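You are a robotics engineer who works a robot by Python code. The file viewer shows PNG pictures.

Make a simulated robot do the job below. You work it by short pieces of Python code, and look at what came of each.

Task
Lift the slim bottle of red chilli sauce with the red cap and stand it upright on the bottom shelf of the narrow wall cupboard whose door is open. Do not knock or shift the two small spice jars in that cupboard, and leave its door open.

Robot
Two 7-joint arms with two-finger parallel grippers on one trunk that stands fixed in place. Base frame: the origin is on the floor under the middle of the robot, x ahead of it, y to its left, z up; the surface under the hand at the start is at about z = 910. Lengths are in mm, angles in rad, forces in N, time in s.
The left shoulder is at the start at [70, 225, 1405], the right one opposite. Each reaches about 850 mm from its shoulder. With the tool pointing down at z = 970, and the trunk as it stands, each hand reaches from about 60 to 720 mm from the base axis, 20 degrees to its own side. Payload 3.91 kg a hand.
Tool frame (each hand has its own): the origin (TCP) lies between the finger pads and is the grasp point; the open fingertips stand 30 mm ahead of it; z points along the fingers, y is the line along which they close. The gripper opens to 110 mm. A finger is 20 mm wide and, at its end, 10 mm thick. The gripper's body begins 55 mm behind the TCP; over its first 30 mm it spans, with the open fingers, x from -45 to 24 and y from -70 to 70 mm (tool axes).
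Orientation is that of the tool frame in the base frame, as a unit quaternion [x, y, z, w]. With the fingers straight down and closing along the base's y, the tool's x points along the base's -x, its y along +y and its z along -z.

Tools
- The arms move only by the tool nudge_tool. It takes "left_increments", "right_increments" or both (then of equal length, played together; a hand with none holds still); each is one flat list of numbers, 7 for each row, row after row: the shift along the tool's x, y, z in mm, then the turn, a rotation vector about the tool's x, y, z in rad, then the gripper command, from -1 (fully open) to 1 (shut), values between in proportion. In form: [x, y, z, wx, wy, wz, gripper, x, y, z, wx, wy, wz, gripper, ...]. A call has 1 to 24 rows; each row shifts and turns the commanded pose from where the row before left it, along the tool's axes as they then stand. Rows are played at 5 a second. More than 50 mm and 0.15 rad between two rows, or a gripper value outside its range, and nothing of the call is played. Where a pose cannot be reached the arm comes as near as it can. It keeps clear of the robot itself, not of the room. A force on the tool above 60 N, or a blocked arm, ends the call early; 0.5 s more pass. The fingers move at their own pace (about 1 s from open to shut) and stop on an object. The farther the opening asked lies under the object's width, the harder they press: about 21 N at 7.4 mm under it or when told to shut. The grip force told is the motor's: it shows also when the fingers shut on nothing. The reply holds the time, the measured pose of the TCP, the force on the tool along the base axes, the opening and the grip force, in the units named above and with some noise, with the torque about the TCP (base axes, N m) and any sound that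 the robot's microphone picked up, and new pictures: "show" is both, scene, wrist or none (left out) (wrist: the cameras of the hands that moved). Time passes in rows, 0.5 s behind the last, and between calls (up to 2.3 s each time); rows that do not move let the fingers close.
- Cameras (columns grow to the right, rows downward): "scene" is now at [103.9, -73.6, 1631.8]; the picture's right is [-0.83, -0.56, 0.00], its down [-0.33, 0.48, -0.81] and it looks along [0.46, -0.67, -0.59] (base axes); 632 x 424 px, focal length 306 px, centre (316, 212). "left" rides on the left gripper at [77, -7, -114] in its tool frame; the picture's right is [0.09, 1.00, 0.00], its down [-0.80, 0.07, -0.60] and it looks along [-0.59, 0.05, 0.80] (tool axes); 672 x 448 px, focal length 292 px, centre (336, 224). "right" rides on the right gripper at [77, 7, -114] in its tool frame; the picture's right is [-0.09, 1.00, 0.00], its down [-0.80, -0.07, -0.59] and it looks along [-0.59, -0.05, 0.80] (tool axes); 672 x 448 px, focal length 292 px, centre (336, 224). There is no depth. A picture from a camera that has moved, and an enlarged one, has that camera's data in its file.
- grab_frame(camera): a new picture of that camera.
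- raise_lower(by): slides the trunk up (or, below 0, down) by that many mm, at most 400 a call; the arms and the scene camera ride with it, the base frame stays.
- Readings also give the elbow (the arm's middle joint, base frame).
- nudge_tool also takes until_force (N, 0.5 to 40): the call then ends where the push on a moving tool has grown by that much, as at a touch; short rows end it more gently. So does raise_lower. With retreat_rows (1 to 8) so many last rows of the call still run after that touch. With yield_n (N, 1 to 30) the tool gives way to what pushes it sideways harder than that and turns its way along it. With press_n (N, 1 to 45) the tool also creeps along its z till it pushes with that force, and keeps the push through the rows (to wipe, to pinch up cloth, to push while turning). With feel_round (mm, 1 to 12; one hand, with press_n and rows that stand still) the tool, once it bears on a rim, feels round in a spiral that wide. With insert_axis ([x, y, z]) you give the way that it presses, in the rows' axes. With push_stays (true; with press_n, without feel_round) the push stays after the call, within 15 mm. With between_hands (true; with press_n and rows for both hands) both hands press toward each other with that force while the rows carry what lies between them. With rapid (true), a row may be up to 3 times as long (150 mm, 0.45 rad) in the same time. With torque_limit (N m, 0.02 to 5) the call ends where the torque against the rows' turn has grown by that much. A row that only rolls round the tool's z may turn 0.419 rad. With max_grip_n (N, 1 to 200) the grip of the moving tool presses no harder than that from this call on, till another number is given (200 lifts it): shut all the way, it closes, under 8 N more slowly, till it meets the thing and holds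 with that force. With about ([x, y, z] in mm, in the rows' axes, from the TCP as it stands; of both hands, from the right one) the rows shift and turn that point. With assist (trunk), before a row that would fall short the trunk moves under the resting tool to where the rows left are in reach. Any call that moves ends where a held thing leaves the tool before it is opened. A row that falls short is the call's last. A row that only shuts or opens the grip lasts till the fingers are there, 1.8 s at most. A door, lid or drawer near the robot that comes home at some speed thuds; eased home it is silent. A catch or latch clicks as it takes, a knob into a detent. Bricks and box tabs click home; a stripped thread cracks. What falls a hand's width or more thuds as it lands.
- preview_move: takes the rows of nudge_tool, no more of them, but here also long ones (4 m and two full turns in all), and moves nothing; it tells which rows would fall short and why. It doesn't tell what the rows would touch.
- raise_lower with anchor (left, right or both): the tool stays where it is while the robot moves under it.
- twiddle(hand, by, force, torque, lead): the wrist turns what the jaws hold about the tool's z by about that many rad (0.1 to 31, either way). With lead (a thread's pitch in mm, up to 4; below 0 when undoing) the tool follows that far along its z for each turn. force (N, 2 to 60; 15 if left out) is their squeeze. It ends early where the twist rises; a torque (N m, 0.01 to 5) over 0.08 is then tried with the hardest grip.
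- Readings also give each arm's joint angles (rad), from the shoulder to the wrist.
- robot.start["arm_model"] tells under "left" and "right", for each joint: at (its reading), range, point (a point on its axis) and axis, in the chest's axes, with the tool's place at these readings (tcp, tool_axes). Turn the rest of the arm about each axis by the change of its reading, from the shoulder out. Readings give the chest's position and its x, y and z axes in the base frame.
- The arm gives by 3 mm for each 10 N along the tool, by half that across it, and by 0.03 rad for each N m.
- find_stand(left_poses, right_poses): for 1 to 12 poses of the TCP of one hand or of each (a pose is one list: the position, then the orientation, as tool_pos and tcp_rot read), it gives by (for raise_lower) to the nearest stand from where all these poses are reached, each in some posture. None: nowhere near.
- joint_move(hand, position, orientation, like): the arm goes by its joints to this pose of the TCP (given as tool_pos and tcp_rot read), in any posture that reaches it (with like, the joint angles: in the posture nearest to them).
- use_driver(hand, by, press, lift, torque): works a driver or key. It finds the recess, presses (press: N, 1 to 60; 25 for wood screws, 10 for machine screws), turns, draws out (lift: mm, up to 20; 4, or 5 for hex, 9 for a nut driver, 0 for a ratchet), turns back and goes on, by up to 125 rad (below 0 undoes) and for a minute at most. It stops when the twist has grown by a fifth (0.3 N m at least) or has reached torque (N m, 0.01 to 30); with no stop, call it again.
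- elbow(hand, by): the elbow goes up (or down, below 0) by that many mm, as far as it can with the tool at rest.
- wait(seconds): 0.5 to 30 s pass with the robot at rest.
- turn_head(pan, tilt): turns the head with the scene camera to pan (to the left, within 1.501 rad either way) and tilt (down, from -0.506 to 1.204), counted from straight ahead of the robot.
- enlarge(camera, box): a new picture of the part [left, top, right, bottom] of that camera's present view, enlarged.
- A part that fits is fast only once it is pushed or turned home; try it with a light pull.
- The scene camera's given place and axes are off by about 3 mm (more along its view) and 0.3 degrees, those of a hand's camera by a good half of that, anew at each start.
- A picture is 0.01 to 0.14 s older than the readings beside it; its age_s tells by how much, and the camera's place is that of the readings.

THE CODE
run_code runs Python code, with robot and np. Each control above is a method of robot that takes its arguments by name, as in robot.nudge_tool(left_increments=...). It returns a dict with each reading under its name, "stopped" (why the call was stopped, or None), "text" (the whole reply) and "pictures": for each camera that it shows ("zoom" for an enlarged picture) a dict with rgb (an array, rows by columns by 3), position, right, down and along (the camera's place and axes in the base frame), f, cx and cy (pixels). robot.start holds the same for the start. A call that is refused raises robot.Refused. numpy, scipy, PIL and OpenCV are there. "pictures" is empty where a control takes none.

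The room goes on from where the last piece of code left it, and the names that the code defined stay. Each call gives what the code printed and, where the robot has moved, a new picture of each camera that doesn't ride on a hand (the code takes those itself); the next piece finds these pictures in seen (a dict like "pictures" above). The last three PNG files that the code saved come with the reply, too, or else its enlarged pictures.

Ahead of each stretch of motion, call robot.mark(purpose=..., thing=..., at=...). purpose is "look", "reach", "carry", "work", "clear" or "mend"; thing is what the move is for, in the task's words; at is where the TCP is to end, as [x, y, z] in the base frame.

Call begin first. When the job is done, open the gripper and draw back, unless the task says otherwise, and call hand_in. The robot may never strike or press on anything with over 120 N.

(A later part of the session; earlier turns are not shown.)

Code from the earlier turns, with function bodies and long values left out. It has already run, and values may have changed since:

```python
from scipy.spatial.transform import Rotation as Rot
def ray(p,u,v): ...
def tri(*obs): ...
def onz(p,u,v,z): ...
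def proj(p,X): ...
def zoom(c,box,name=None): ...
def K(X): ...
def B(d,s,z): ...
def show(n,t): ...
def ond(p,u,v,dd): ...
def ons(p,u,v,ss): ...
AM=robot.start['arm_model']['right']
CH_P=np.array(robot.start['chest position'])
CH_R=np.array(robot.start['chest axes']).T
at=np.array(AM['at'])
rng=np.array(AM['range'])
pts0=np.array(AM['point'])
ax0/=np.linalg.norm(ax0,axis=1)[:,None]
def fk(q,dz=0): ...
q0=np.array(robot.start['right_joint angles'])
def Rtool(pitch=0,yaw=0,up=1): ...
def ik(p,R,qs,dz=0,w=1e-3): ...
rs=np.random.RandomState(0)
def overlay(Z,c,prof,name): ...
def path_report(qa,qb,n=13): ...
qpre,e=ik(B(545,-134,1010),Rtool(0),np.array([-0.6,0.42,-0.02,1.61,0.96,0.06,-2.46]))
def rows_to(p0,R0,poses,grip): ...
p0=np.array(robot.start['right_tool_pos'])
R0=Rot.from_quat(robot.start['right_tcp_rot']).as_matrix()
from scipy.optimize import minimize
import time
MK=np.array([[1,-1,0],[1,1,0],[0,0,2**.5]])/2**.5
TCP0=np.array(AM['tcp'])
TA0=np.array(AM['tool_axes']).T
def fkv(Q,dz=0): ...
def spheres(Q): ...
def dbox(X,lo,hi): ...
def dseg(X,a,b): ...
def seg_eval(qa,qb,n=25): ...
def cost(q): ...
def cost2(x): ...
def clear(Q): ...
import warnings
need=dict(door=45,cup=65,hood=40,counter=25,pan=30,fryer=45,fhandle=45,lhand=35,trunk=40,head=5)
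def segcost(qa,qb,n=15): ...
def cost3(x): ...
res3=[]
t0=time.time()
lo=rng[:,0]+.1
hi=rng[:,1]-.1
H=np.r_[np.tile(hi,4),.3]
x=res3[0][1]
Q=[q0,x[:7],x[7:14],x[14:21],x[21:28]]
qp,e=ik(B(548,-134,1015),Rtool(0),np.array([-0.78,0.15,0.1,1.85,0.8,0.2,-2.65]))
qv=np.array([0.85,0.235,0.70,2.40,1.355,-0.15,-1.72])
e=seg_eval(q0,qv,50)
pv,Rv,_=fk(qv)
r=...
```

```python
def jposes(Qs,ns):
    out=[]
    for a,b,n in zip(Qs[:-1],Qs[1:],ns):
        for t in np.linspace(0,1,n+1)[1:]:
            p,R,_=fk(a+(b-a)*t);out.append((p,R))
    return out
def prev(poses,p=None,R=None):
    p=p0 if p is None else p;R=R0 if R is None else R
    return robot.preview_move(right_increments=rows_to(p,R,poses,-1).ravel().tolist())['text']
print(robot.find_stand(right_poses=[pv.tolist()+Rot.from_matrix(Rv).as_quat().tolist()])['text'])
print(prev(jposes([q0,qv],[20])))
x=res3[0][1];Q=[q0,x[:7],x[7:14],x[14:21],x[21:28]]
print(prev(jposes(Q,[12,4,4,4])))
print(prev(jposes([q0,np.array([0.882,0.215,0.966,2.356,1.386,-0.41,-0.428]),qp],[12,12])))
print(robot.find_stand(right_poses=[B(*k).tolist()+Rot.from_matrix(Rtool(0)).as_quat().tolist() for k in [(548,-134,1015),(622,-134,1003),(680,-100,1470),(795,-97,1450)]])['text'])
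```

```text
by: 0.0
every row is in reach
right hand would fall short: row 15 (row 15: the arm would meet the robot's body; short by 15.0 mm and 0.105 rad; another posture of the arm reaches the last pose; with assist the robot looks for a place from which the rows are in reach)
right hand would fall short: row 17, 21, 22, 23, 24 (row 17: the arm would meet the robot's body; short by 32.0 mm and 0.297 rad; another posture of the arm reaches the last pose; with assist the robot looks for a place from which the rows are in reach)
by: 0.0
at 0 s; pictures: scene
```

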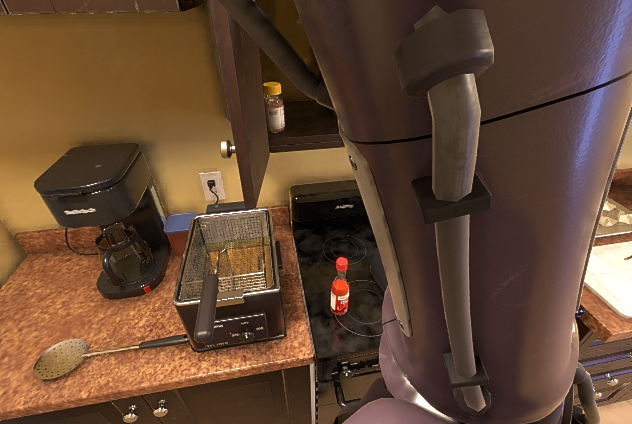

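```python
def jac(q):
    Q=np.vstack([q,q+1e-5*np.eye(7)]);p,R,J=fkv(Q)
    return p[0],R[0],np.vstack([((p[1:]-p[0])/1e-5).T/1000,(Rot.from_matrix(R[1:]@R[0].T).as_rotvec()/1e-5).T])
def emul(q,poses,bias=0.,qref=None,sub=3):
    q=q.copy();out=[];pa,Ra,_=fk(q);qref=rng.mean(1) if qref is None else qref
    for pb,Rb in poses:
        rv=Rot.from_matrix(Rb@Ra.T).as_rotvec()
        for t in np.linspace(0,1,sub+1)[1:]:
            pt=pa+(pb-pa)*t;Rt=Rot.from_rotvec(rv*t).as_matrix()@Ra
            for it in range(5):
                p,R,J=jac(q);e=np.r_[(pt-p)/1000,Rot.from_matrix(Rt@R.T).as_rotvec()]
                free=np.ones(7)
                for _ in range(3):
                    Jf=J*free;Jp=Jf.T@np.linalg.inv(Jf@Jf.T+1e-4*np.eye(6))
                    dq=Jp@e+(np.diag(free)-Jp@Jf)@(bias*(qref-q))*(it<2)
                    bad=((q+dq<rng[:,0])&(dq<0))|((q+dq>rng[:,1])&(dq>0))
                    if not bad.any():break
                    free[bad]=0
                q=np.clip(q+dq*min(1,.2/(np.abs(dq).max()+1e-9)),rng[:,0],rng[:,1])
        out.append((q.copy(),np.linalg.norm(e)));pa,Ra=pb,Rb
    return out
def erep(out):
    for i,(q,e) in enumerate(out):
        o,s,_,_=clear(q);m={k:v.min() for k,v in {**o,**s}.items()};k=min(m,key=m.get)
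        print(i+1,q.round(2),round(e,3),'elb',K(fk(q)[2][3]).round(),k,round(m[k]))
for b in (0,0.02):
    print(b);erep(emul(q0,jposes(Q,[12,4,4,4]),b))
erep(emul(q0,jposes([q0,np.array([0.882,0.215,0.966,2.356,1.386,-0.41,-0.428]),qp],[12,12])))
```

```text
0
1 [ 2.81 -0.28  2.04  1.55 -0.62  1.81  1.14] 0.0 elb [ 234.    8. 1681.] head 36
2 [ 2.62 -0.24  1.87  1.63 -0.35  1.65  0.93] 0.0 elb [ 277.   35. 1659.] hood 50
3 [ 2.42 -0.2   1.72  1.71 -0.16  1.48  0.66] 0.0 elb [ 321.   58. 1627.] hood 40
4 [ 2.23 -0.14  1.6   1.78 -0.01  1.3   0.36] 0.0 elb [ 359.   73. 1589.] hood 34
5 [ 2.08 -0.09  1.51  1.86  0.09  1.12  0.05] 0.0 elb [ 388.   80. 1553.] hood 34
6 [ 1.96 -0.06  1.44  1.94  0.16  0.94 -0.26] 0.0 elb [ 406.   83. 1521.] hood 45
7 [ 1.86 -0.04  1.38  2.02  0.22  0.78 -0.57] 0.0 elb [ 417.   85. 1496.] door 60
8 [ 1.8  -0.04  1.32  2.11  0.28  0.63 -0.86] 0.0 elb [ 419.   90. 1478.] door 64
9 [ 1.75 -0.07  1.27  2.2   0.32  0.48 -1.15] 0.0 elb [ 414.  100. 1464.] door 72
10 [ 1.7  -0.14  1.22  2.29  0.36  0.35 -1.43] 0.0 elb [ 401.  114. 1451.] door 82
11 [ 1.65 -0.23  1.17  2.38  0.4   0.21 -1.69] 0.0 elb [ 380.  133. 1437.] hood 94
12 [ 1.59 -0.35  1.14  2.46  0.43  0.06 -1.94] 0.0 elb [ 351.  153. 1421.] lhand 108
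13 [ 1.39 -0.4   1.13  2.46  0.44  0.07 -2.  ] 0.0 elb [ 335.  158. 1363.] fhandle 67
14 [ 1.08 -0.4   1.03  2.46  0.58  0.07 -2.03] 0.0 elb [ 316.  141. 1282.] fhandle 18
15 [ 0.8  -0.4   0.94  2.45  0.69  0.07 -2.07] 0.0 elb [ 284.  110. 1217.] fhandle 32
16 [ 0.53 -0.4   0.86  2.45  0.78  0.06 -2.11] 0.0 elb [ 243.   70. 1169.] trunk 31
17 [ 0.32 -0.4   0.75  2.42  0.83  0.07 -2.18] 0.0 elb [ 207.   34. 1143.] trunk 3
18 [ 0.12 -0.39  0.65  2.38  0.86  0.09 -2.25] 0.0 elb [ 170.   -3. 1128.] trunk -34
19 [-0.07 -0.39  0.55  2.35  0.88  0.1  -2.32] 0.0 elb [ 132.  -40. 1124.] trunk -63
20 [-0.25 -0.4   0.47  2.32  0.88  0.12 -2.4 ] 0.0 elb [  95.  -72. 1130.] trunk -79
21 [-0.35 -0.36  0.42  2.2   0.82  0.17 -2.53] 0.0 elb [  83.  -99. 1133.] trunk -67
22 [-0.45 -0.31  0.37  2.09  0.76  0.21 -2.66] 0.0 elb [  72. -128. 1138.] trunk -47
23 [-0.54 -0.25  0.32  1.98  0.7   0.25 -2.79] 0.0 elb [  64. -158. 1146.] trunk -22
24 [-0.64 -0.19  0.27  1.87  0.66  0.29 -2.91] 0.0 elb [  58. -189. 1157.] trunk 1
0.02
1 [ 2.78 -0.28  2.01  1.54 -0.72  1.83  1.03] 0.0 elb [ 242.   15. 1677.] head 40
2 [ 2.61 -0.23  1.89  1.62 -0.52  1.65  0.79] 0.0 elb [ 283.   36. 1657.] hood 50
3 [ 2.43 -0.19  1.77  1.7  -0.32  1.48  0.54] 0.0 elb [ 321.   54. 1630.] hood 40
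4 [ 2.26 -0.14  1.64  1.78 -0.13  1.3   0.29] 0.0 elb [ 356.   69. 1595.] hood 34
5 [ 2.09 -0.09  1.52  1.86  0.05  1.12  0.03] 0.0 elb [ 386.   79. 1556.] hood 34
6 [ 1.93 -0.05  1.41  1.94  0.21  0.94 -0.24] 0.0 elb [ 409.   84. 1515.] hood 45
7 [ 1.79 -0.01  1.31  2.02  0.36  0.77 -0.51] 0.0 elb [ 425.   85. 1476.] door 56
8 [ 1.66  0.01  1.22  2.1   0.49  0.6  -0.78] 0.0 elb [ 433.   85. 1439.] door 53
9 [ 1.55  0.01  1.13  2.19  0.6   0.45 -1.05] 0.0 elb [ 435.   86. 1407.] door 56
10 [ 1.44 -0.01  1.04  2.27  0.71  0.3  -1.32] 0.0 elb [ 430.   89. 1377.] door 64
11 [ 1.34 -0.05  0.95  2.36  0.8   0.15 -1.58] 0.0 elb [ 418.   96. 1347.] fhandle 40
12 [ 1.23 -0.11  0.86  2.45  0.88 -0.01 -1.83] 0.0 elb [ 397.  105. 1317.] fhandle 7
13 [ 1.03 -0.17  0.84  2.45  0.89  0.01 -1.89] 0.0 elb [ 369.   99. 1263.] fhandle -26
14 [ 0.83 -0.22  0.82  2.45  0.89  0.02 -1.95] 0.0 elb [ 333.   86. 1216.] fhandle 5
15 [ 0.64 -0.27  0.8   2.44  0.9   0.03 -2.02] 0.0 elb [ 292.   67. 1179.] fhandle 49
16 [ 0.44 -0.33  0.78  2.44  0.9   0.04 -2.08] 0.0 elb [ 246.   45. 1151.] trunk 32
17 [ 0.28 -0.36  0.72  2.41  0.88  0.06 -2.16] 0.0 elb [ 209.   21. 1136.] trunk 5
18 [ 0.11 -0.39  0.65  2.38  0.87  0.08 -2.25] 0.0 elb [ 170.   -5. 1127.] trunk -34
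19 [-0.07 -0.39  0.56  2.35  0.88  0.1  -2.32] 0.0 elb [ 132.  -40. 1124.] trunk -63
20 [-0.26 -0.39  0.46  2.31  0.89  0.11 -2.4 ] 0.0 elb [  95.  -75. 1129.] trunk -76
21 [-0.37 -0.31  0.38  2.2   0.88  0.15 -2.51] 0.0 elb [  87. -114. 1130.] trunk -52
22 [-0.48 -0.21  0.3   2.08  0.88  0.18 -2.61] 0.0 elb [  83. -155. 1136.] trunk -18
23 [-0.58 -0.1   0.2   1.96  0.89  0.19 -2.71] 0.0 elb [  85. -196. 1145.] trunk 15
24 [-0.67  0.01  0.1   1.84  0.9   0.2  -2.79] 0.0 elb [  91. -236. 1158.] counter 38
1 [ 2.79 -0.28  2.05  1.54 -0.67  1.8   1.19] 0.0 elb [ 239.   13. 1678.] head 38
2 [ 2.6  -0.24  1.94  1.61 -0.48  1.61  1.03] 0.0 elb [ 282.   38. 1656.] hood 37
3 [ 2.43 -0.19  1.85  1.68 -0.35  1.4   0.84] 0.0 elb [ 322.   55. 1629.] hood 20
4 [ 2.29 -0.13  1.8   1.75 -0.26  1.2   0.64] 0.0 elb [ 354.   65. 1600.] hood 20
5 [ 2.18 -0.08  1.76  1.83 -0.18  1.    0.45] 0.0 elb [ 379.   69. 1576.] hood 18
6 [ 2.11 -0.04  1.74  1.91 -0.12  0.81  0.25] 0.0 elb [ 397.   68. 1556.] hood 26
7 [ 2.06 -0.01  1.72  1.99 -0.06  0.63  0.06] 0.0 elb [ 408.   66. 1544.] hood 57
8 [ 2.04  0.    1.69  2.08 -0.01  0.46 -0.12] 0.0 elb [ 412.   65. 1538.] door 69
9 [ 2.03 -0.01  1.65  2.17  0.05  0.31 -0.3 ] 0.0 elb [ 411.   67. 1537.] door 75
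10 [ 2.04 -0.04  1.62  2.25  0.09  0.16 -0.47] 0.0 elb [ 404.   74. 1540.] door 84
11 [ 2.04 -0.1   1.59  2.34  0.14  0.   -0.63] 0.0 elb [ 390.   85. 1543.] lhand 88
12 [ 2.05 -0.18  1.57  2.42  0.19 -0.16 -0.79] 0.0 elb [ 372.  100. 1544.] lhand 66
13 [ 1.9  -0.23  1.58  2.38  0.11 -0.1  -1.  ] 0.0 elb [ 371.  122. 1502.] lhand 74
14 [ 1.75 -0.28  1.58  2.34  0.04 -0.05 -1.22] 0.0 elb [ 366.  139. 1457.] door 87
15 [ 1.59 -0.34  1.59  2.29 -0.03  0.   -1.44] 0.0 elb [ 356.  150. 1411.] door 77
16 [ 1.43 -0.39  1.59  2.25 -0.1   0.05 -1.66] 0.0 elb [ 341.  155. 1365.] fhandle 64
17 [ 1.53 -0.4   1.84  2.2  -0.44  0.06 -1.99] 0.0 elb [ 339.  159. 1389.] door 61
18 [ 1.5  -0.39  1.99  2.14 -0.67  0.06 -2.28] 0.0 elb [ 338.  158. 1377.] fhandle 47
19 [ 1.41 -0.39  2.1   2.08 -0.84  0.04 -2.55] 0.0 elb [ 335.  156. 1352.] fhandle 19
20 [ 1.31 -0.39  2.19  2.02 -0.99  0.02 -2.81] 0.0 elb [ 328.  151. 1321.] fhandle 1
21 [ 1.09 -0.39  2.21  1.98 -1.09 -0.01 -2.98] 0.022 elb [ 311.  134. 1265.] fhandle 7
22 [ 0.57 -0.39  1.86  1.89 -0.88  0.06 -2.98] 0.08 elb [ 244.   63. 1163.] pan -22
23 [-0.42 -0.39  0.68  1.94  0.13  0.33 -2.84] 0.0 elb [  64. -110. 1142.] trunk -67
24 [-0.66 -0.31  0.51  1.9   0.21  0.36 -2.97] 0.0 elb [  35. -169. 1167.] trunk -20
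at 0 s; pictures: none, as the robot has not moved
```

```python
need=dict(door=60,cup=80,hood=50,counter=30,pan=32,fryer=45,fhandle=70,lhand=75,trunk=55,head=5)
PG=B(545,-134,1015);RG=Rtool(0)
def cost2(x):
    c=0
    for a,b in [(q0,x[:7]),(x[:7],x[7:14])]:
        ci,p,R=segcost(a,b,19);c+=ci
        pp=fkv(a+(b-a)*np.linspace(0,1,13)[:,None])[0]
        c+=max(0,dseg(pp,pp[0],pp[-1]).max()-160)**2+max(0,min(pp[0,2],pp[-1,2])-pp[:,2].min()-15)**2
    RG=Rtool(0,x[14]);PG=B(622,-134,1015)-77*RG[:,2]
    return (c+np.sum((p-PG)**2)+np.sum((Rot.from_matrix(R@RG.T).as_rotvec()*300)**2))/100
res=[];t0=time.time()
lo=rng[:,0]+.15;hi=rng[:,1]-.15;hi[3]=2.25
while time.time()-t0<45:
    x0=np.r_[np.clip(np.array([1.5,0.7,1.3,2.1,0.7,-0.3,-0.8])+rs.randn(7)*.35,lo,hi),qpre,0]
    s=minimize(cost2,x0,method='SLSQP',bounds=list(zip(np.r_[lo,lo,0],np.r_[hi,hi,.25])),options=dict(maxiter=120,ftol=1e-4))
    res.append((s.fun,s.x))
res.sort(key=lambda a:a[0]);print(len(res))
for c,x in res[:12]:
    print(round(c,2),x[:7],x[7:])
x=res[0][1]
for a,b in [(q0,x[:7]),(x[:7],x[7:14])]:
    e=seg_eval(a,b);print({k:round(v) for k,v in {**e[0],**e[1]}.items()},np.round(e[2:6],1));path_report(a,b,9)
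```

```text
34
102.63 [ 2.525 -0.033  1.287  2.25   1.316  0.174 -1.524] [-1.002  0.377  0.041  2.006  0.955  0.081 -2.526  0.077]
102.63 [ 2.525 -0.033  1.287  2.25   1.316  0.174 -1.525] [-1.002  0.377  0.042  2.006  0.955  0.082 -2.526  0.077]
102.63 [ 2.525 -0.033  1.287  2.25   1.316  0.174 -1.525] [-1.002  0.377  0.042  2.006  0.955  0.082 -2.526  0.077]
102.63 [ 2.526 -0.033  1.287  2.25   1.316  0.175 -1.527] [-1.002  0.377  0.041  2.006  0.955  0.081 -2.525  0.077]
104.99 [ 2.106  0.074  1.277  2.25   1.316  0.1   -0.348] [-0.915  0.212  0.083  1.993  0.897  0.112 -2.645  0.   ]
104.99 [ 2.106  0.074  1.277  2.25   1.316  0.1   -0.349] [-0.915  0.212  0.083  1.993  0.897  0.112 -2.645  0.   ]
104.99 [ 2.105  0.074  1.277  2.25   1.316  0.099 -0.347] [-0.915  0.212  0.082  1.993  0.897  0.112 -2.645  0.   ]
104.99 [ 2.106  0.074  1.277  2.25   1.316  0.1   -0.348] [-0.915  0.212  0.083  1.993  0.896  0.112 -2.645  0.   ]
104.99 [ 2.106  0.074  1.277  2.25   1.316  0.1   -0.351] [-0.915  0.212  0.082  1.993  0.897  0.112 -2.645  0.   ]
104.99 [ 2.106  0.074  1.277  2.25   1.316  0.1   -0.349] [-0.915  0.212  0.082  1.993  0.897  0.112 -2.645  0.   ]
104.99 [ 2.105  0.074  1.277  2.25   1.316  0.1   -0.35 ] [-0.915  0.212  0.082  1.993  0.897  0.112 -2.644  0.   ]
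104.99 [ 2.105  0.074  1.277  2.25   1.316  0.1   -0.35 ] [-0.915  0.213  0.082  1.993  0.897  0.112 -2.644  0.   ]
{'door': 63, 'cup': 106, 'hood': 34, 'counter': 376, 'pan': 204, 'fryer': 285, 'fhandle': 293, 'lhand': 81, 'trunk': 97, 'head': 9} [105.8   7.6 422.1   3.9]
0.00 tcp [ 500.  -93. 1623.] wrist [ 500.  -93. 1813.] elb [ 199.   -7. 1688.] cam [ 441. -142. 1737.] z [ 0.  0. -1.] dev 0
0.12 tcp [ 518. -166. 1588.] wrist [ 533. -126. 1773.] elb [ 217.   -6. 1687.] cam [ 499. -212. 1716.] z [-0.08 -0.21 -0.97] dev 48
0.25 tcp [ 536. -227. 1552.] wrist [ 554. -158. 1728.] elb [ 234.   -5. 1686.] cam [ 559. -257. 1684.] z [-0.09 -0.36 -0.93] dev 85
0.38 tcp [ 553. -271. 1511.] wrist [ 561. -189. 1682.] elb [ 252.   -3. 1683.] cam [ 608. -276. 1637.] z [-0.04 -0.43 -0.9 ] dev 104
0.50 tcp [ 567. -295. 1465.] wrist [ 555. -215. 1637.] elb [ 269.   -2. 1679.] cam [ 632. -269. 1583.] z [ 0.06 -0.42 -0.9 ] dev 103
0.62 tcp [ 574. -299. 1421.] wrist [ 539. -235. 1596.] elb [ 286.   -1. 1674.] cam [ 628. -246. 1536.] z [ 0.18 -0.34 -0.92] dev 86
0.75 tcp [ 577. -284. 1386.] wrist [ 515. -248. 1562.] elb [ 303.    0. 1668.] cam [ 601. -217. 1504.] z [ 0.33 -0.19 -0.93] dev 60
0.88 tcp [ 577. -257. 1370.] wrist [ 485. -254. 1536.] elb [ 319.    1. 1662.] cam [ 559. -190. 1489.] z [ 0.48 -0.01 -0.87] dev 32
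1.00 tcp [ 577. -225. 1377.] wrist [ 453. -254. 1518.] elb [ 334.    2. 1654.] cam [ 513. -169. 1485.] z [ 0.65  0.15 -0.74] dev 0
{'door': 33, 'cup': 57, 'hood': 42, 'counter': 79, 'pan': 28, 'fryer': 47, 'fhandle': 28, 'lhand': 99, 'trunk': 98, 'head': 108} [167.1   0.  897.    4.9]
0.00 tcp [ 577. -225. 1377.] wrist [ 453. -254. 1518.] elb [ 334.    2. 1654.] cam [ 513. -169. 1485.] z [ 0.65  0.15 -0.74] dev 0
0.12 tcp [ 552. -306. 1352.] wrist [ 467. -253. 1513.] elb [ 406.   54. 1560.] cam [ 516. -200. 1432.] z [ 0.45 -0.28 -0.85] dev 88
0.25 tcp [ 531. -364. 1384.] wrist [ 486. -235. 1515.] elb [ 444.   72. 1439.] cam [ 508. -231. 1409.] z [ 0.24 -0.68 -0.69] dev 146
0.38 tcp [ 538. -374. 1443.] wrist [ 514. -196. 1505.] elb [ 442.   52. 1312.] cam [ 504. -245. 1408.] z [ 0.13 -0.94 -0.32] dev 167
0.50 tcp [ 577. -329. 1485.] wrist [ 543. -144. 1462.] elb [ 404.   -5. 1204.] cam [ 513. -233. 1409.] z [ 0.18 -0.98  0.12] dev 150
0.62 tcp [ 630. -249. 1466.] wrist [ 557.  -97. 1379.] elb [ 338.  -88. 1136.] cam [ 528. -201. 1387.] z [ 0.39 -0.8   0.46] dev 106
0.75 tcp [ 664. -168. 1369.] wrist [ 536.  -76. 1262.] elb [ 259. -184. 1119.] cam [ 533. -164. 1326.] z [ 0.67 -0.48  0.56] dev 103
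0.88 tcp [ 639. -128. 1211.] wrist [ 464.  -99. 1142.] elb [ 184. -276. 1156.] cam [ 504. -147. 1230.] z [ 0.92 -0.15  0.36] dev 104
1.00 tcp [ 533. -154. 1047.] wrist [ 344. -167. 1058.] elb [ 128. -348. 1239.] cam [ 425. -168. 1131.] z [ 1.    0.07 -0.06] dev 0
at 0 s; pictures: none, as the robot has not moved
```

```python
WS=[np.array([[0,-a[2],a[1]],[a[2],0,-a[0]],[-a[1],a[0],0]]) for a in ax0]
def fkj(Q):
    n=len(Q);R=np.tile(CH_R,(n,1,1));t=np.tile(CH_P,(n,1));J=[];A=[]
    for i in range(7):
        J.append(R@pts0[i]+t);A.append(R@ax0[i]);th=(Q[:,i]-at[i])[:,None,None]
        Ri=np.eye(3)+np.sin(th)*WS[i]+(1-np.cos(th))*(WS[i]@WS[i])
        t=np.einsum('nij,nj->ni',R,pts0[i]-Ri@pts0[i])+t;R=R@Ri
    p=R@TCP0+t;J=np.stack(J,1);A=np.stack(A,1)
    return p,R@TA0,np.concatenate([np.cross(A,p[:,None]-J)/1000,A],2).transpose(0,2,1)
def emulv(qs,PP,RR,bias,qref):
    n,m=PP.shape[:2];q=np.tile(qs,(n,1));out=[];err=[]
    for k in range(m):
        for it in range(4):
            p,R,J=fkj(q);E=RR[:,k]@R.transpose(0,2,1)
            e=np.c_[(PP[:,k]-p)/1000,.5*np.stack([E[:,2,1]-E[:,1,2],E[:,0,2]-E[:,2,0],E[:,1,0]-E[:,0,1]],1)]
            free=np.ones((n,7));g=bias[:,None]*(qref-q)*(it<2)
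            for _ in range(2):
                Jf=J*free[:,None];gf=g*free
                dq=gf+np.einsum('nij,ni->nj',Jf,np.linalg.solve(Jf@Jf.transpose(0,2,1)+2e-4*np.eye(6),((.5 if it==0 else 1)*e-np.einsum('nij,nj->ni',Jf,gf))[...,None])[...,0])
                free[((q+dq<rng[:,0])&(dq<0))|((q+dq>rng[:,1])&(dq>0))]=0
            q=np.clip(q+dq*np.minimum(1,.25/(np.abs(dq).max(1)+1e-9))[:,None],rng[:,0],rng[:,1])
        out.append(q.copy());err.append(np.linalg.norm(e,axis=1))
    return np.stack(out,1),np.stack(err,1)
from scipy.special import comb
def bez(C,t):
    n=C.shape[-2]-1;W=np.stack([comb(n,i)*t**i*(1-t)**(n-i) for i in range(n+1)],1);return W@C
PG=B(550,-134,1012);RG=Rtool(0);rvG=Rot.from_matrix(R0.T@RG).as_rotvec()
def mkpath(X,m=24):
    X=np.atleast_2d(X);n=len(X);t=np.linspace(0,1,m+1);u=np.linspace(0,1,5)[None,:,None]
    C=p0+(PG-p0)*u+np.zeros((n,1,1));C[:,1:4]+=X[:,:9].reshape(n,3,3)@MK*100
    V=rvG*u+np.zeros((n,1,1));V[:,1:4]+=X[:,9:].reshape(n,3,3)*.4
    return bez(C,t),R0@Rot.from_rotvec(bez(V,t).reshape(-1,3)).as_matrix().reshape(n,m+1,3,3)
need=dict(door=50,cup=75,hood=50,counter=30,pan=30,fryer=45,fhandle=60,lhand=50,trunk=35,head=8)
HY=[0,0.06,0.15]
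def pcost(X):
    PP,RR=mkpath(X);n=len(X);h=len(HY)
    L=np.linalg.norm(np.diff(PP,axis=1),axis=2);A=np.linalg.norm(np.diff(RR,axis=1),axis=(2,3))/2**.5
    Qo,er=emulv(q0,np.tile(PP[:,1:],(h,1,1)),np.tile(RR[:,1:],(h,1,1,1)),np.repeat(HY,n),rng.mean(1))
    o,s,_,_=clear(Qo.reshape(-1,7))
    pen=sum((np.maximum(0,need[k]-v.min(1))**2) for k,v in {**o,**s}.items()).reshape(h,n,-1).sum((0,2))/h
    return L.sum(1)+150*A.sum(1)+pen*.7+(np.maximum(er-.002,0)*2e4).reshape(h,n,-1).sum((0,2))+.3*((L/50)**2).sum(1)
def cem(mu,Cv,T):
    t0=time.time();best=(1e18,None)
    while time.time()-t0<T:
        X=rs.multivariate_normal(mu,Cv,120);c=pcost(X);i=np.argsort(c)[:24]
        if c[i[0]]<best[0]:best=(c[i[0]],X[i[0]])
        w=np.log(24.5/np.arange(1,25));w/=w.sum();D=X[i]-mu
        Cv=.85*Cv+.15*(D.T*w)@D;mu=mu+w@D
    return mu,Cv,best
mu=np.zeros(18);mu[[1,4,7]]=[-3,-4,-1.5];mu[[0,3,6]]=[0,0,-.5]
mu,Cv,best=cem(mu,np.eye(18),45)
print(best)
def prep(X):
    PP,RR=mkpath(X);print('L',np.linalg.norm(np.diff(PP,axis=1),axis=2).sum(),'A',(np.linalg.norm(np.diff(RR,axis=1),axis=(2,3))/2**.5).sum())
    Qo,er=emulv(q0,np.tile(PP[:,1:],(3,1,1)),np.tile(RR[:,1:],(3,1,1,1)),np.array(HY),rng.mean(1))
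    for k in range(1,24,2):print(K(PP[0,k+1]).round(),K(RR[0,k+1][:,2]).round(2),Qo[0,k].round(2),[K(fk(Qo[h,k])[2][3]).round().tolist() for h in range(3)])
    for h in range(3):
        o,s,_,_=clear(Qo[h]);print({k:round(v.min()) for k,v in {**o,**s}.items()},er[h].max(),Qo[h,-1])
    print(prev(list(zip(PP[0,1:],RR[0,1:]))))
prep(best[1])
```

```text
(np.float64(3220.368742763265), array([ 1.175, -2.307,  1.812, -1.105, -4.164, -7.355,  2.186, -1.355,
        8.092, -3.329,  1.87 ,  0.595,  5.251,  0.048, -2.574, -1.273,
        1.069,  1.332]))
L 984.9251733770947 A 2.9396630924432845
[ 534. -166. 1592.] [-0.26 -0.11 -0.96] [ 2.86 -0.14  1.99  1.41 -0.3   1.97  1.56] [[255.0, -30.0, 1691.0], [265.0, -16.0, 1685.0], [272.0, -8.0, 1681.0]]
[ 547. -235. 1516.] [-0.23 -0.34 -0.91] [ 2.75 -0.16  1.88  1.64 -0.14  1.59  1.43] [[271.0, -6.0, 1680.0], [279.0, -8.0, 1679.0], [297.0, -11.0, 1675.0]]
[ 552. -291. 1428.] [ 0.   -0.56 -0.83] [ 2.7  -0.23  1.86  2.   -0.09  0.97  1.33] [[266.0, 18.0, 1671.0], [252.0, -25.0, 1690.0], [250.0, -44.0, 1696.0]]
[ 555. -331. 1351.] [ 0.31 -0.68 -0.67] [ 2.63 -0.2   1.88  2.3  -0.07  0.25  1.27] [[285.0, 24.0, 1663.0], [276.0, 3.0, 1675.0], [291.0, 36.0, 1655.0]]
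[ 560. -354. 1303.] [ 0.59 -0.67 -0.46] [ 2.51 -0.01  1.91  2.45 -0.09 -0.45  1.24] [[347.0, 7.0, 1645.0], [356.0, 29.0, 1627.0], [385.0, 92.0, 1539.0]]
[ 570. -359. 1288.] [ 0.76 -0.59 -0.27] [ 2.39  0.18  1.97  2.46 -0.21 -0.94  1.3 ] [[404.0, -15.0, 1613.0], [418.0, 32.0, 1566.0], [421.0, 95.0, 1453.0]]
[ 584. -346. 1303.] [ 0.85 -0.5  -0.14] [ 2.41  0.25  2.03  2.45 -0.41 -1.16  1.34] [[413.0, -36.0, 1613.0], [424.0, -14.0, 1592.0], [438.0, 24.0, 1545.0]]
[ 600. -318. 1335.] [ 0.89 -0.45 -0.07] [ 2.44  0.15  2.06  2.47 -0.46 -1.15  1.31] [[391.0, -16.0, 1625.0], [391.0, -15.0, 1624.0], [392.0, -12.0, 1622.0]]
[ 613. -278. 1359.] [ 0.91 -0.42 -0.05] [ 2.5   0.01  2.16  2.5  -0.54 -1.04  1.29] [[354.0, 8.0, 1640.0], [349.0, -10.0, 1651.0], [342.0, -34.0, 1664.0]]
[ 616. -230. 1343.] [ 0.92 -0.38 -0.06] [ 2.49  0.06  2.45  2.51 -1.01 -0.96  1.57] [[366.0, 3.0, 1634.0], [367.0, -2.0, 1637.0], [367.0, -8.0, 1639.0]]
[ 599. -180. 1245.] [ 0.96 -0.27 -0.05] [ 1.61 -0.27  2.56  2.43 -1.31 -0.64  2.51] [[365.0, 145.0, 1399.0], [366.0, 145.0, 1399.0], [361.0, 147.0, 1396.0]]
[ 550. -134. 1012.] [ 1. -0. -0.] [ 0.73 -0.4   2.45  1.71 -1.47 -0.17  2.48] [[257.0, 87.0, 1185.0], [257.0, 87.0, 1185.0], [257.0, 87.0, 1185.0]]
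{'door': 80, 'cup': 77, 'hood': 48, 'counter': 34, 'pan': 31, 'fryer': 61, 'fhandle': 24, 'lhand': 58, 'trunk': 43, 'head': 41} 0.026086147078802437 [ 0.726 -0.401  2.45   1.71  -1.466 -0.173  2.482]
{'door': 71, 'cup': 77, 'hood': 48, 'counter': 34, 'pan': 31, 'fryer': 61, 'fhandle': 24, 'lhand': 78, 'trunk': 43, 'head': 41} 0.0045913814501714065 [ 0.726 -0.401  2.449  1.71  -1.466 -0.172  2.482]
{'door': 58, 'cup': 77, 'hood': 48, 'counter': 34, 'pan': 31, 'fryer': 61, 'fhandle': 24, 'lhand': 48, 'trunk': 43, 'head': 41} 0.01776332348859496 [ 0.726 -0.401  2.449  1.711 -1.466 -0.172  2.483]
right hand would fall short: row 23, 24 (row 23: the arm would meet the robot's body; short by 28.0 mm and 0.035 rad; another posture of the arm reaches the last pose; with assist the robot looks for a place from which the rows are in reach)
at 0 s; pictures: scene
```

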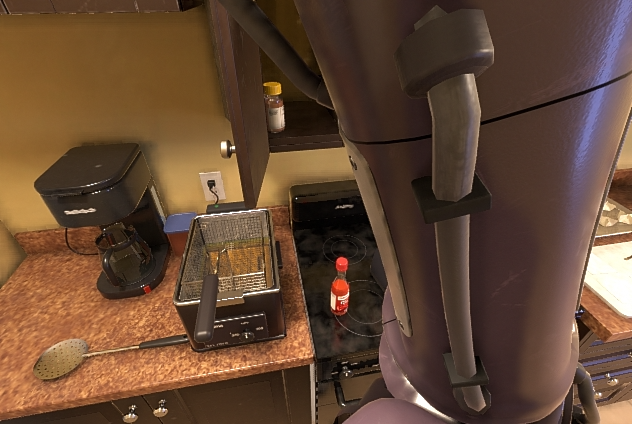

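```python
PITCH=np.radians(20)
RG=Rtool(PITCH,0,-1);PG=B(622,-134,1007)-78*RG[:,2];rvG=Rot.from_matrix(R0.T@RG).as_rotvec()
need=dict(door=50,cup=75,hood=50,counter=30,pan=30,fryer=45,fhandle=65,lhand=50,trunk=40,head=8)
def pcost(X):
    PP,RR=mkpath(X);n=len(X);h=len(HY)
    L=np.linalg.norm(np.diff(PP,axis=1),axis=2);A=np.linalg.norm(np.diff(RR,axis=1),axis=(2,3))/2**.5
    Qo,er=emulv(q0,np.tile(PP[:,1:],(h,1,1)),np.tile(RR[:,1:],(h,1,1,1)),np.repeat(HY,n),rng.mean(1))
    o,s,_,_=clear(Qo.reshape(-1,7))
    pen=sum((np.maximum(0,need[k]-v.min(1))**2) for k,v in {**o,**s}.items()).reshape(h,n,-1).sum((0,2))/h
    dq=np.abs(np.diff(Qo,axis=1)).max(2)
    ex=(3000*np.maximum(0,dq-.28)**2).sum(1)+1000*np.maximum(0,Qo[:,-1,0]+.3)+3000*(np.maximum(0,Qo[:,:,3]-2.35)**2).sum(1)
    return L.sum(1)+150*A.sum(1)+pen*.7+(np.maximum(er-.002,0)*2e4).reshape(h,n,-1).sum((0,2))+3*((L/50)**2).sum(1)+ex.reshape(h,n).mean(0)
mu=np.zeros(18);mu[[1,4,7]]=[-4,-8,-5];mu[[0,3,6]]=[0,-1,-.5];mu[[2,5,8]]=[0,1,1]
mu,Cv,best=cem(mu,np.eye(18)*2,55)
print(best);prep(best[1])
```

```text
(np.float64(3881.4968847070713), array([ 0.677, -3.89 , -4.13 , -0.007,  1.476, -0.343,  0.123, -0.565,
       -2.191, -1.507,  4.381, -1.898,  1.153, -1.972,  1.168, -2.157,
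       -1.421, -1.231]))
L 675.4494868475949 A 2.6172771281359357
[ 525. -186. 1464.] [-0.29 -0.17 -0.94] [ 2.91 -0.06  2.25  1.73 -0.95  1.58  1.16] [[265.0, -51.0, 1695.0], [279.0, -54.0, 1692.0], [286.0, -54.0, 1691.0]]
[ 538. -229. 1356.] [-0.33 -0.21 -0.92] [ 2.94  0.17  2.28  1.86 -0.72  1.27  1.46] [[305.0, -106.0, 1690.0], [307.0, -117.0, 1689.0], [307.0, -115.0, 1690.0]]
[ 544. -235. 1282.] [-0.23 -0.14 -0.96] [ 2.95  0.25  2.18  1.98 -0.31  1.03  1.83] [[318.0, -127.0, 1685.0], [318.0, -128.0, 1685.0], [317.0, -132.0, 1685.0]]
[ 547. -219. 1230.] [-0.03  0.01 -1.  ] [2.94 0.27 2.05 2.12 0.07 0.73 2.1 ] [[323.0, -132.0, 1683.0], [320.0, -139.0, 1683.0], [321.0, -136.0, 1683.0]]
[ 547. -193. 1190.] [ 0.22  0.17 -0.96] [2.96 0.34 1.95 2.26 0.31 0.35 2.17] [[331.0, -154.0, 1677.0], [331.0, -153.0, 1677.0], [338.0, -138.0, 1675.0]]
[ 546. -167. 1156.] [ 0.45  0.31 -0.84] [ 2.96  0.52  1.84  2.35  0.57 -0.02  2.08] [[361.0, -193.0, 1651.0], [361.0, -195.0, 1651.0], [382.0, -159.0, 1646.0]]
[ 545. -147. 1124.] [ 0.63  0.41 -0.66] [ 2.96  0.85  1.73  2.34  0.89 -0.27  1.82] [[402.0, -254.0, 1586.0], [401.0, -255.0, 1586.0], [422.0, -226.0, 1582.0]]
[ 545. -136. 1092.] [ 0.74  0.46 -0.5 ] [ 2.96  1.19  1.68  2.22  1.19 -0.35  1.57] [[423.0, -300.0, 1497.0], [423.0, -300.0, 1497.0], [434.0, -288.0, 1496.0]]
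[ 546. -133. 1061.] [ 0.8   0.46 -0.38] [ 2.97  1.44  1.66  2.07  1.37 -0.35  1.46] [[424.0, -319.0, 1425.0], [424.0, -319.0, 1425.0], [428.0, -315.0, 1425.0]]
[ 547. -137. 1037.] [ 0.85  0.41 -0.33] [ 2.97  1.59  1.67  1.97  1.45 -0.39  1.4 ] [[418.0, -325.0, 1381.0], [418.0, -325.0, 1381.0], [418.0, -325.0, 1381.0]]
[ 548. -140. 1024.] [ 0.9   0.28 -0.33] [ 2.69  1.68  2.01  1.96  1.47 -0.53  1.29] [[407.0, -331.0, 1355.0], [407.0, -331.0, 1355.0], [407.0, -331.0, 1355.0]]
[ 549. -134. 1034.] [ 0.94 -0.   -0.34] [ 2.37  1.98  2.57  2.06  1.47 -0.69  0.86] [[344.0, -358.0, 1301.0], [344.0, -358.0, 1301.0], [344.0, -358.0, 1301.0]]
{'door': 58, 'cup': 98, 'hood': 50, 'counter': 63, 'pan': 30, 'fryer': 62, 'fhandle': 187, 'lhand': 97, 'trunk': 117, 'head': 40} 0.00361996324582323 [ 2.368  1.982  2.566  2.058  1.466 -0.686  0.859]
{'door': 52, 'cup': 98, 'hood': 50, 'counter': 63, 'pan': 30, 'fryer': 62, 'fhandle': 187, 'lhand': 86, 'trunk': 119, 'head': 44} 0.003703621790124924 [ 2.368  1.982  2.566  2.058  1.466 -0.686  0.859]
{'door': 47, 'cup': 98, 'hood': 50, 'counter': 63, 'pan': 30, 'fryer': 62, 'fhandle': 187, 'lhand': 67, 'trunk': 121, 'head': 54} 0.003631031002172157 [ 2.368  1.982  2.566  2.058  1.466 -0.686  0.859]
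right hand would fall short: row 24 (row 24: joint 3, 5 at its end (1 is at the shoulder); short by 3.0 mm and 0.035 rad; another posture of the arm reaches the last pose; with assist the robot looks for a place from which the rows are in reach)
at 0 s; pictures: scene
```

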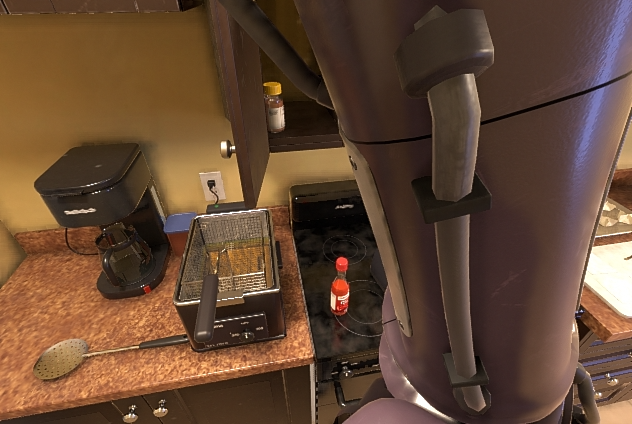

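```python
RG=Rtool(np.radians(28),0.15,-1);PG=B(552,-144,1045);rvG=Rot.from_matrix(R0.T@RG).as_rotvec()
HY=[0,0.03,0.1]
def pcost(X):
    PP,RR=mkpath(X);n=len(X);h=len(HY)
    L=np.linalg.norm(np.diff(PP,axis=1),axis=2);A=np.linalg.norm(np.diff(RR,axis=1),axis=(2,3))/2**.5
    Qo,er=emulv(q0,np.tile(PP[:,1:],(h,1,1)),np.tile(RR[:,1:],(h,1,1,1)),np.repeat(HY,n),rng.mean(1))
    o,s,_,_=clear(Qo.reshape(-1,7))
    pen=sum((np.maximum(0,need[k]-v.min(1))**2) for k,v in {**o,**s}.items()).reshape(h,n,-1).sum((0,2))/h
    dq=np.abs(np.diff(Qo,axis=1)).max(2)
    ex=(3000*np.maximum(0,dq-.28)**2).sum(1)+5000*(np.maximum(0,Qo[:,:,3]-2.33)**2+np.maximum(0,Qo[:,:,4]-1.35)**2+np.maximum(0,Qo[:,:,2]-2.42)**2).sum(1)
    dd=np.maximum(0,(PP@MK.T)[:,:,0]-565)*(PP[:,:,2]<1200)
    return L.sum(1)+150*A.sum(1)+pen*.7+(np.maximum(er-.003,0)*2e4).reshape(h,n,-1).sum((0,2))+10*((L/50)**2).sum(1)+10*((A/.15)**2).sum(1)+ex.reshape(h,n).mean(0)+(dd**2).sum(1)
mu,Cv,best2=cem(best[1]*.4,np.eye(18)*.5,40)
print(best2);prep(best2[1])
PP,RR=mkpath(best2[1],10)
def lin(pa,Ra,pb,Rb,n):
    rv=Rot.from_matrix(Rb@Ra.T).as_rotvec()
    return [(pa+(pb-pa)*t,Rot.from_rotvec(rv*t).as_matrix()@Ra) for t in np.linspace(0,1,n+1)[1:]]
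for pit in (15,20):
    th=np.radians(pit)
    way=[(B(622,-134,1007),Rtool(th,.1,-1)),(B(640,-134,1150),Rtool(th,.1,-1)),(B(675,-120,1330),Rtool(th,0.05,-1)),(B(690,-100,1470),Rtool(th,0,-1)),(B(795,-97,1470),Rtool(th,-.1,-1)),(B(795,-97,1450),Rtool(th,-.1,-1))]
    print(pit,prev(list(zip(PP[0,1:],RR[0,1:]))+way))
    P2,R2=mkpath(best2[1],24);ps=list(zip(P2[0,1:],R2[0,1:]))
    for w in way: ps+=lin(*ps[-1],*w,5)
    Qo,er=emulv(q0,np.array([[p for p,_ in ps]]),np.array([[R for _,R in ps]]),np.array([0.]),rng.mean(1))
    for k in range(23,len(ps),5):print(Qo[0,k].round(2),K(fk(Qo[0,k])[2][3]).round(),er[0,k].round(3))
```

```text
(np.float64(1053.2210484175741), array([ 0.414, -2.265, -0.937,  0.707,  0.442,  0.92 ,  0.102, -0.191,
       -1.66 , -0.01 ,  1.753, -0.183, -0.583,  3.133, -0.556, -0.512,
        0.596, -0.294]))
L 620.2387316068349 A 1.8463425917513159
[ 521. -149. 1551.] [-0.09 -0.11 -0.99] [ 2.95 -0.21  2.2   1.59 -1.02  1.75  1.21] [[225.0, -30.0, 1695.0], [235.0, -19.0, 1691.0], [267.0, 18.0, 1671.0]]
[ 536. -180. 1497.] [-0.16 -0.19 -0.97] [ 2.96 -0.07  2.3   1.66 -1.1   1.55  1.24] [[252.0, -59.0, 1699.0], [266.0, -61.0, 1697.0], [274.0, -63.0, 1695.0]]
[ 549. -189. 1449.] [-0.21 -0.23 -0.95] [ 2.96  0.03  2.37  1.71 -1.03  1.42  1.41] [[272.0, -81.0, 1698.0], [277.0, -85.0, 1697.0], [277.0, -86.0, 1697.0]]
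[ 558. -185. 1403.] [-0.22 -0.23 -0.95] [ 2.97  0.06  2.37  1.81 -0.71  1.33  1.77] [[278.0, -87.0, 1697.0], [278.0, -88.0, 1697.0], [278.0, -88.0, 1697.0]]
[ 564. -174. 1354.] [-0.19 -0.2  -0.96] [ 2.96  0.1   2.36  1.9  -0.43  1.21  2.07] [[286.0, -95.0, 1696.0], [286.0, -96.0, 1696.0], [286.0, -96.0, 1696.0]]
[ 567. -161. 1302.] [-0.12 -0.14 -0.98] [ 2.96  0.14  2.34  2.   -0.22  1.01  2.31] [[296.0, -104.0, 1693.0], [296.0, -105.0, 1693.0], [296.0, -105.0, 1693.0]]
[ 567. -149. 1247.] [ 0.01 -0.06 -1.  ] [ 2.96  0.22  2.32  2.12 -0.1   0.73  2.44] [[310.0, -121.0, 1688.0], [310.0, -120.0, 1689.0], [310.0, -117.0, 1689.0]]
[ 565. -142. 1189.] [ 0.17  0.04 -0.98] [ 2.96  0.34  2.28  2.24 -0.02  0.36  2.49] [[333.0, -147.0, 1677.0], [333.0, -143.0, 1677.0], [336.0, -121.0, 1677.0]]
[ 561. -139. 1134.] [ 0.37  0.12 -0.92] [ 2.94  0.54  2.2   2.33  0.08 -0.08  2.43] [[370.0, -186.0, 1648.0], [373.0, -173.0, 1649.0], [382.0, -135.0, 1650.0]]
[ 557. -140. 1086.] [ 0.57  0.17 -0.8 ] [ 2.91  0.83  2.07  2.34  0.34 -0.5   2.2 ] [[411.0, -238.0, 1588.0], [417.0, -224.0, 1590.0], [430.0, -192.0, 1591.0]]
[ 553. -143. 1053.] [ 0.75  0.18 -0.64] [ 2.84  1.18  1.95  2.26  0.86 -0.74  1.75] [[435.0, -287.0, 1495.0], [439.0, -282.0, 1496.0], [444.0, -273.0, 1497.0]]
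[ 552. -144. 1045.] [ 0.87  0.13 -0.47] [ 2.81  1.5   1.93  2.15  1.34 -0.79  1.31] [[425.0, -319.0, 1405.0], [426.0, -318.0, 1405.0], [426.0, -318.0, 1405.0]]
{'door': 59, 'cup': 92, 'hood': 50, 'counter': 86, 'pan': 30, 'fryer': 68, 'fhandle': 181, 'lhand': 94, 'trunk': 106, 'head': 24} 0.001822495410399016 [ 2.815  1.504  1.928  2.149  1.342 -0.792  1.312]
{'door': 55, 'cup': 92, 'hood': 50, 'counter': 86, 'pan': 30, 'fryer': 68, 'fhandle': 181, 'lhand': 86, 'trunk': 107, 'head': 26} 0.0029271862661773896 [ 2.773  1.503  1.968  2.149  1.344 -0.794  1.313]
{'door': 48, 'cup': 92, 'hood': 50, 'counter': 86, 'pan': 30, 'fryer': 68, 'fhandle': 181, 'lhand': 64, 'trunk': 109, 'head': 33} 0.0024625180128404057 [ 2.752  1.502  1.987  2.149  1.345 -0.794  1.314]
right hand would fall short: row 6 (row 6: joint 1 at its end (1 is at the shoulder); short by 17.0 mm and 0.017 rad; another posture of the arm reaches the last pose; with assist the robot looks for a place from which the rows are in reach)
15 right hand would fall short: row 3, 14, 15, 16 (row 3: joint 1, 5 at its end (1 is at the shoulder); short by 49.0 mm and 0.052 rad; another posture of the arm reaches the last pose; with assist the robot looks for a place from which the rows are in reach)
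[ 2.81  1.5   1.93  2.15  1.34 -0.79  1.31] [ 425. -319. 1405.] 0.0
[ 2.93  1.82  2.02  1.76  1.34 -0.72  1.24] [ 403. -321. 1315.] 0.0
[ 2.93  1.26  2.02  2.17  1.28 -0.91  1.45] [ 431. -300. 1477.] 0.0
[ 2.96  0.22  2.24  2.39  0.26 -0.82  2.91] [ 310. -121. 1688.] 0.0
[ 2.97 -0.11  1.95  2.27  0.51 -0.43  2.99] [ 239.  -58. 1700.] 0.207
[ 2.97  0.45  2.57  1.69 -0.27 -0.31  2.99] [ 352. -167. 1664.] 0.066
[ 2.97  0.48  2.57  1.74 -0.27 -0.38  2.99] [ 356. -171. 1660.] 0.06
20 right hand would fall short: row 3, 14, 15, 16 (row 3: joint 1, 5 at its end (1 is at the shoulder); short by 49.0 mm and 0.052 rad; another posture of the arm reaches the last pose; with assist the robot looks for a place from which the rows are in reach)
[ 2.81  1.5   1.93  2.15  1.34 -0.79  1.31] [ 425. -319. 1405.] 0.0
[ 2.92  1.73  2.03  1.83  1.21 -0.78  1.34] [ 412. -322. 1341.] 0.0
[ 2.96  1.13  2.02  2.22  1.02 -0.93  1.71] [ 426. -287. 1515.] 0.0
[ 2.96  0.15  2.25  2.37  0.22 -0.67  2.99] [ 297. -108. 1693.] 0.0
[ 2.97 -0.1   1.95  2.23  0.48 -0.29  2.99] [ 241.  -61. 1700.] 0.242
[ 2.97  0.44  2.57  1.64 -0.28 -0.17  2.99] [ 350. -165. 1665.] 0.069
[ 2.97  0.47  2.57  1.69 -0.28 -0.23  2.99] [ 354. -169. 1662.] 0.064
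at 0 s; pictures: scene
```

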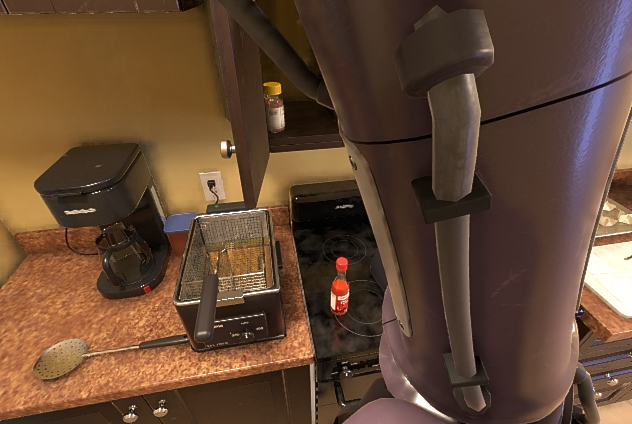

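```python
RG=Rtool(np.radians(26),0.15,1);PG=B(556,-144,1040);rvG=Rot.from_matrix(R0.T@RG).as_rotvec();print(rvG)
rng_true=np.array(AM['range']);rng=rng_true.copy();rng[0,1]=2.935;rng[2,1]=2.5;rng[4]=[-1.35,1.42]
need=dict(door=50,cup=65,hood=40,counter=30,pan=28,fryer=45,fhandle=65,lhand=50,trunk=40,head=8)
def pcost(X):
    PP,RR=mkpath(X);n=len(X);h=len(HY)
    L=np.linalg.norm(np.diff(PP,axis=1),axis=2);A=np.linalg.norm(np.diff(RR,axis=1),axis=(2,3))/2**.5
    Qo,er=emulv(q0,np.tile(PP[:,1:],(h,1,1)),np.tile(RR[:,1:],(h,1,1,1)),np.repeat(HY,n),rng.mean(1))
    o,s,_,_=clear(Qo.reshape(-1,7))
    pen=sum((np.maximum(0,need[k]-v.min(1))**2) for k,v in {**o,**s}.items()).reshape(h,n,-1).sum((0,2))/h
    dq=np.abs(np.diff(Qo,axis=1)).max(2)
    ex=(3000*np.maximum(0,dq-.26)**2).sum(1)+5000*(np.maximum(0,Qo[:,:,3]-2.33)**2+np.maximum(0,Qo[:,:,4]-1.35)**2+np.maximum(0,Qo[:,:,2]-2.42)**2).sum(1)
    dd=np.maximum(0,(PP@MK.T)[:,:,0]-565)*(PP[:,:,2]<1200)
    return L.sum(1)+150*A.sum(1)+pen*.7+(np.maximum(er-.002,0)*2e4).reshape(h,n,-1).sum((0,2))+10*((L/50)**2).sum(1)+10*((A/.15)**2).sum(1)+ex.reshape(h,n).mean(0)+(dd**2).sum(1)+(1e4*np.maximum(0,A-.146)+30*np.maximum(0,L-48)).sum(1)
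mu=np.r_[best2[1][:9],np.zeros(9)]
mu,Cv,best3=cem(mu,np.eye(18)*.7,50)
print(best3);prep(best3[1])
def whole(X,pit,yawg=.15):
    PP,RR=mkpath(X,17);th=np.radians(pit)
    way=[(B(622,-134,1003),Rtool(th,yawg)),(B(640,-134,1150),Rtool(th,yawg)),(B(675,-125,1330),Rtool(th,0.05)),(B(690,-100,1470),Rtool(th,0)),(B(792,-97,1470),Rtool(th,0)),(B(792,-97,1445),Rtool(th,0))]
    print(pit,prev(list(zip(PP[0,1:],RR[0,1:]))+way))
    P2,R2=mkpath(X,24);ps=list(zip(P2[0,1:],R2[0,1:]))
    for w in way: ps+=lin(*ps[-1],*w,5)
    Qo,er=emulv(q0,np.array([[p for p,_ in ps]]),np.array([[R for _,R in ps]]),np.array([0.]),rng.mean(1))
    for k in range(23,len(ps),5):print(Qo[0,k].round(2),K(fk(Qo[0,k])[2][3]).round(),er[0,k].round(3))
for pit in (12,15,20):whole(best3[1],pit)
```

```text
[ 1.362  0.447 -2.175]
(np.float64(1428.288260966512), array([ 0.4  , -1.405,  0.102,  1.086, -0.928, -2.592, -0.644, -0.412,
       -1.076, -1.952,  1.038, -0.012, -2.829,  0.956, -1.706,  0.181,
       -2.765, -1.194]))
L 635.7575335325914 A 3.2397496591347914
[ 522. -132. 1566.] [-0.2  -0.04 -0.98] [ 2.89 -0.21  2.12  1.53 -0.73  1.93  1.18] [[236.0, -20.0, 1691.0], [246.0, -6.0, 1685.0], [257.0, 7.0, 1678.0]]
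[ 540. -163. 1496.] [-0.3  -0.11 -0.95] [ 2.86 -0.09  2.17  1.63 -0.64  1.75  1.05] [[265.0, -37.0, 1691.0], [279.0, -24.0, 1685.0], [310.0, 10.0, 1661.0]]
[ 554. -183. 1420.] [-0.32 -0.19 -0.93] [ 2.88  0.02  2.26  1.74 -0.57  1.51  0.96] [[288.0, -62.0, 1692.0], [298.0, -71.0, 1690.0], [317.0, -86.0, 1685.0]]
[ 563. -194. 1344.] [-0.25 -0.24 -0.94] [ 2.9   0.13  2.33  1.88 -0.48  1.22  0.89] [[305.0, -88.0, 1689.0], [306.0, -95.0, 1690.0], [308.0, -103.0, 1689.0]]
[ 566. -198. 1272.] [-0.12 -0.24 -0.96] [ 2.92  0.22  2.34  2.02 -0.37  0.89  0.8 ] [[319.0, -112.0, 1685.0], [319.0, -110.0, 1685.0], [319.0, -94.0, 1685.0]]
[ 565. -196. 1209.] [ 0.06 -0.18 -0.98] [ 2.93  0.31  2.3   2.16 -0.25  0.51  0.66] [[334.0, -135.0, 1678.0], [335.0, -114.0, 1678.0], [343.0, -59.0, 1669.0]]
[ 558. -191. 1156.] [ 0.25 -0.08 -0.96] [ 2.93  0.43  2.21  2.28 -0.1   0.12  0.43] [[354.0, -162.0, 1664.0], [362.0, -121.0, 1663.0], [383.0, -27.0, 1635.0]]
[ 549. -183. 1115.] [ 0.43  0.05 -0.9 ] [ 2.93  0.6   2.07  2.35  0.14 -0.23  0.08] [[380.0, -201.0, 1635.0], [401.0, -144.0, 1634.0], [433.0, -29.0, 1588.0]]
[ 541. -173. 1086.] [ 0.58  0.17 -0.8 ] [ 2.92  0.84  1.89  2.35  0.51 -0.46 -0.42] [[408.0, -244.0, 1587.0], [439.0, -187.0, 1583.0], [476.0, -78.0, 1538.0]]
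[ 536. -163. 1065.] [ 0.7   0.24 -0.68] [ 2.89  1.09  1.79  2.29  0.9  -0.57 -0.93] [[427.0, -281.0, 1522.0], [456.0, -238.0, 1518.0], [493.0, -158.0, 1491.0]]
[ 539. -153. 1052.] [ 0.8   0.24 -0.56] [ 2.88  1.32  1.78  2.21  1.18 -0.64 -1.39] [[430.0, -307.0, 1457.0], [448.0, -285.0, 1456.0], [474.0, -243.0, 1449.0]]
[ 556. -144. 1040.] [ 0.89  0.13 -0.44] [ 2.92  1.56  1.83  2.11  1.38 -0.77 -1.87] [[421.0, -322.0, 1390.0], [423.0, -321.0, 1390.0], [424.0, -320.0, 1390.0]]
{'door': 58, 'cup': 81, 'hood': 40, 'counter': 80, 'pan': 28, 'fryer': 68, 'fhandle': 208, 'lhand': 90, 'trunk': 109, 'head': 29} 4.870183549081757e-05 [ 2.923  1.557  1.828  2.105  1.378 -0.772 -1.874]
{'door': 54, 'cup': 81, 'hood': 40, 'counter': 80, 'pan': 28, 'fryer': 68, 'fhandle': 208, 'lhand': 82, 'trunk': 109, 'head': 31} 4.582160129876284e-05 [ 2.598  1.555  2.151  2.105  1.382 -0.774 -1.872]
{'door': 48, 'cup': 81, 'hood': 40, 'counter': 80, 'pan': 28, 'fryer': 68, 'fhandle': 208, 'lhand': 72, 'trunk': 109, 'head': 32} 0.0004982301634801345 [ 2.316  1.55   2.428  2.104  1.388 -0.778 -1.869]
every row is in reach
12 every row is in reach
[ 2.92  1.56  1.83  2.11  1.38 -0.77 -1.87] [ 421. -322. 1390.] 0.0
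[ 2.93  1.86  2.    1.69  1.38 -0.63 -1.91] [ 399. -320. 1305.] 0.0
[ 2.92  1.31  2.    2.13  1.38 -0.82 -1.78] [ 431. -304. 1462.] 0.0
[ 2.93  0.25  2.2   2.39  0.36 -0.9  -0.31] [ 321. -123. 1684.] 0.0
[ 2.93 -0.3   2.19  2.29  0.24 -0.43  0.22] [ 207.   -7. 1688.] 0.0
[ 2.73 -0.06  2.21  1.93  0.18 -0.39  0.27] [ 298.  -17. 1677.] 0.0
[ 2.7  -0.04  2.23  1.95  0.16 -0.46  0.28] [ 310.  -15. 1672.] 0.0
15 every row is in reach
[ 2.92  1.56  1.83  2.11  1.38 -0.77 -1.87] [ 421. -322. 1390.] 0.0
[ 2.93  1.81  2.    1.74  1.32 -0.67 -1.87] [ 404. -321. 1318.] 0.0
[ 2.93  1.24  1.99  2.16  1.27 -0.85 -1.67] [ 430. -299. 1482.] 0.0
[ 2.93  0.2   2.21  2.38  0.31 -0.81 -0.24] [ 312. -113. 1688.] 0.0
[ 2.93 -0.31  2.17  2.27  0.26 -0.35  0.21] [ 204.   -6. 1687.] 0.0
[ 2.73 -0.07  2.19  1.91  0.21 -0.31  0.27] [ 296.  -16. 1677.] 0.0
[ 2.7  -0.05  2.21  1.93  0.19 -0.38  0.27] [ 307.  -14. 1672.] 0.0
20 every row is in reach
[ 2.92  1.56  1.83  2.11  1.38 -0.77 -1.87] [ 421. -322. 1390.] 0.0
[ 2.93  1.72  2.    1.81  1.2  -0.72 -1.77] [ 413. -322. 1343.] 0.0
[ 2.93  1.11  2.01  2.21  1.05 -0.87 -1.43] [ 427. -284. 1518.] 0.0
[ 2.93  0.14  2.21  2.37  0.27 -0.67 -0.16] [ 299.  -99. 1692.] 0.0
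[ 2.93 -0.32  2.15  2.23  0.3  -0.22  0.21] [ 202.   -5. 1687.] 0.0
[ 2.74 -0.07  2.17  1.87  0.25 -0.19  0.26] [ 294.  -17. 1678.] 0.0
[ 2.71 -0.05  2.19  1.9   0.24 -0.25  0.27] [ 305.  -14. 1673.] 0.0
at 0 s; pictures: scene
```

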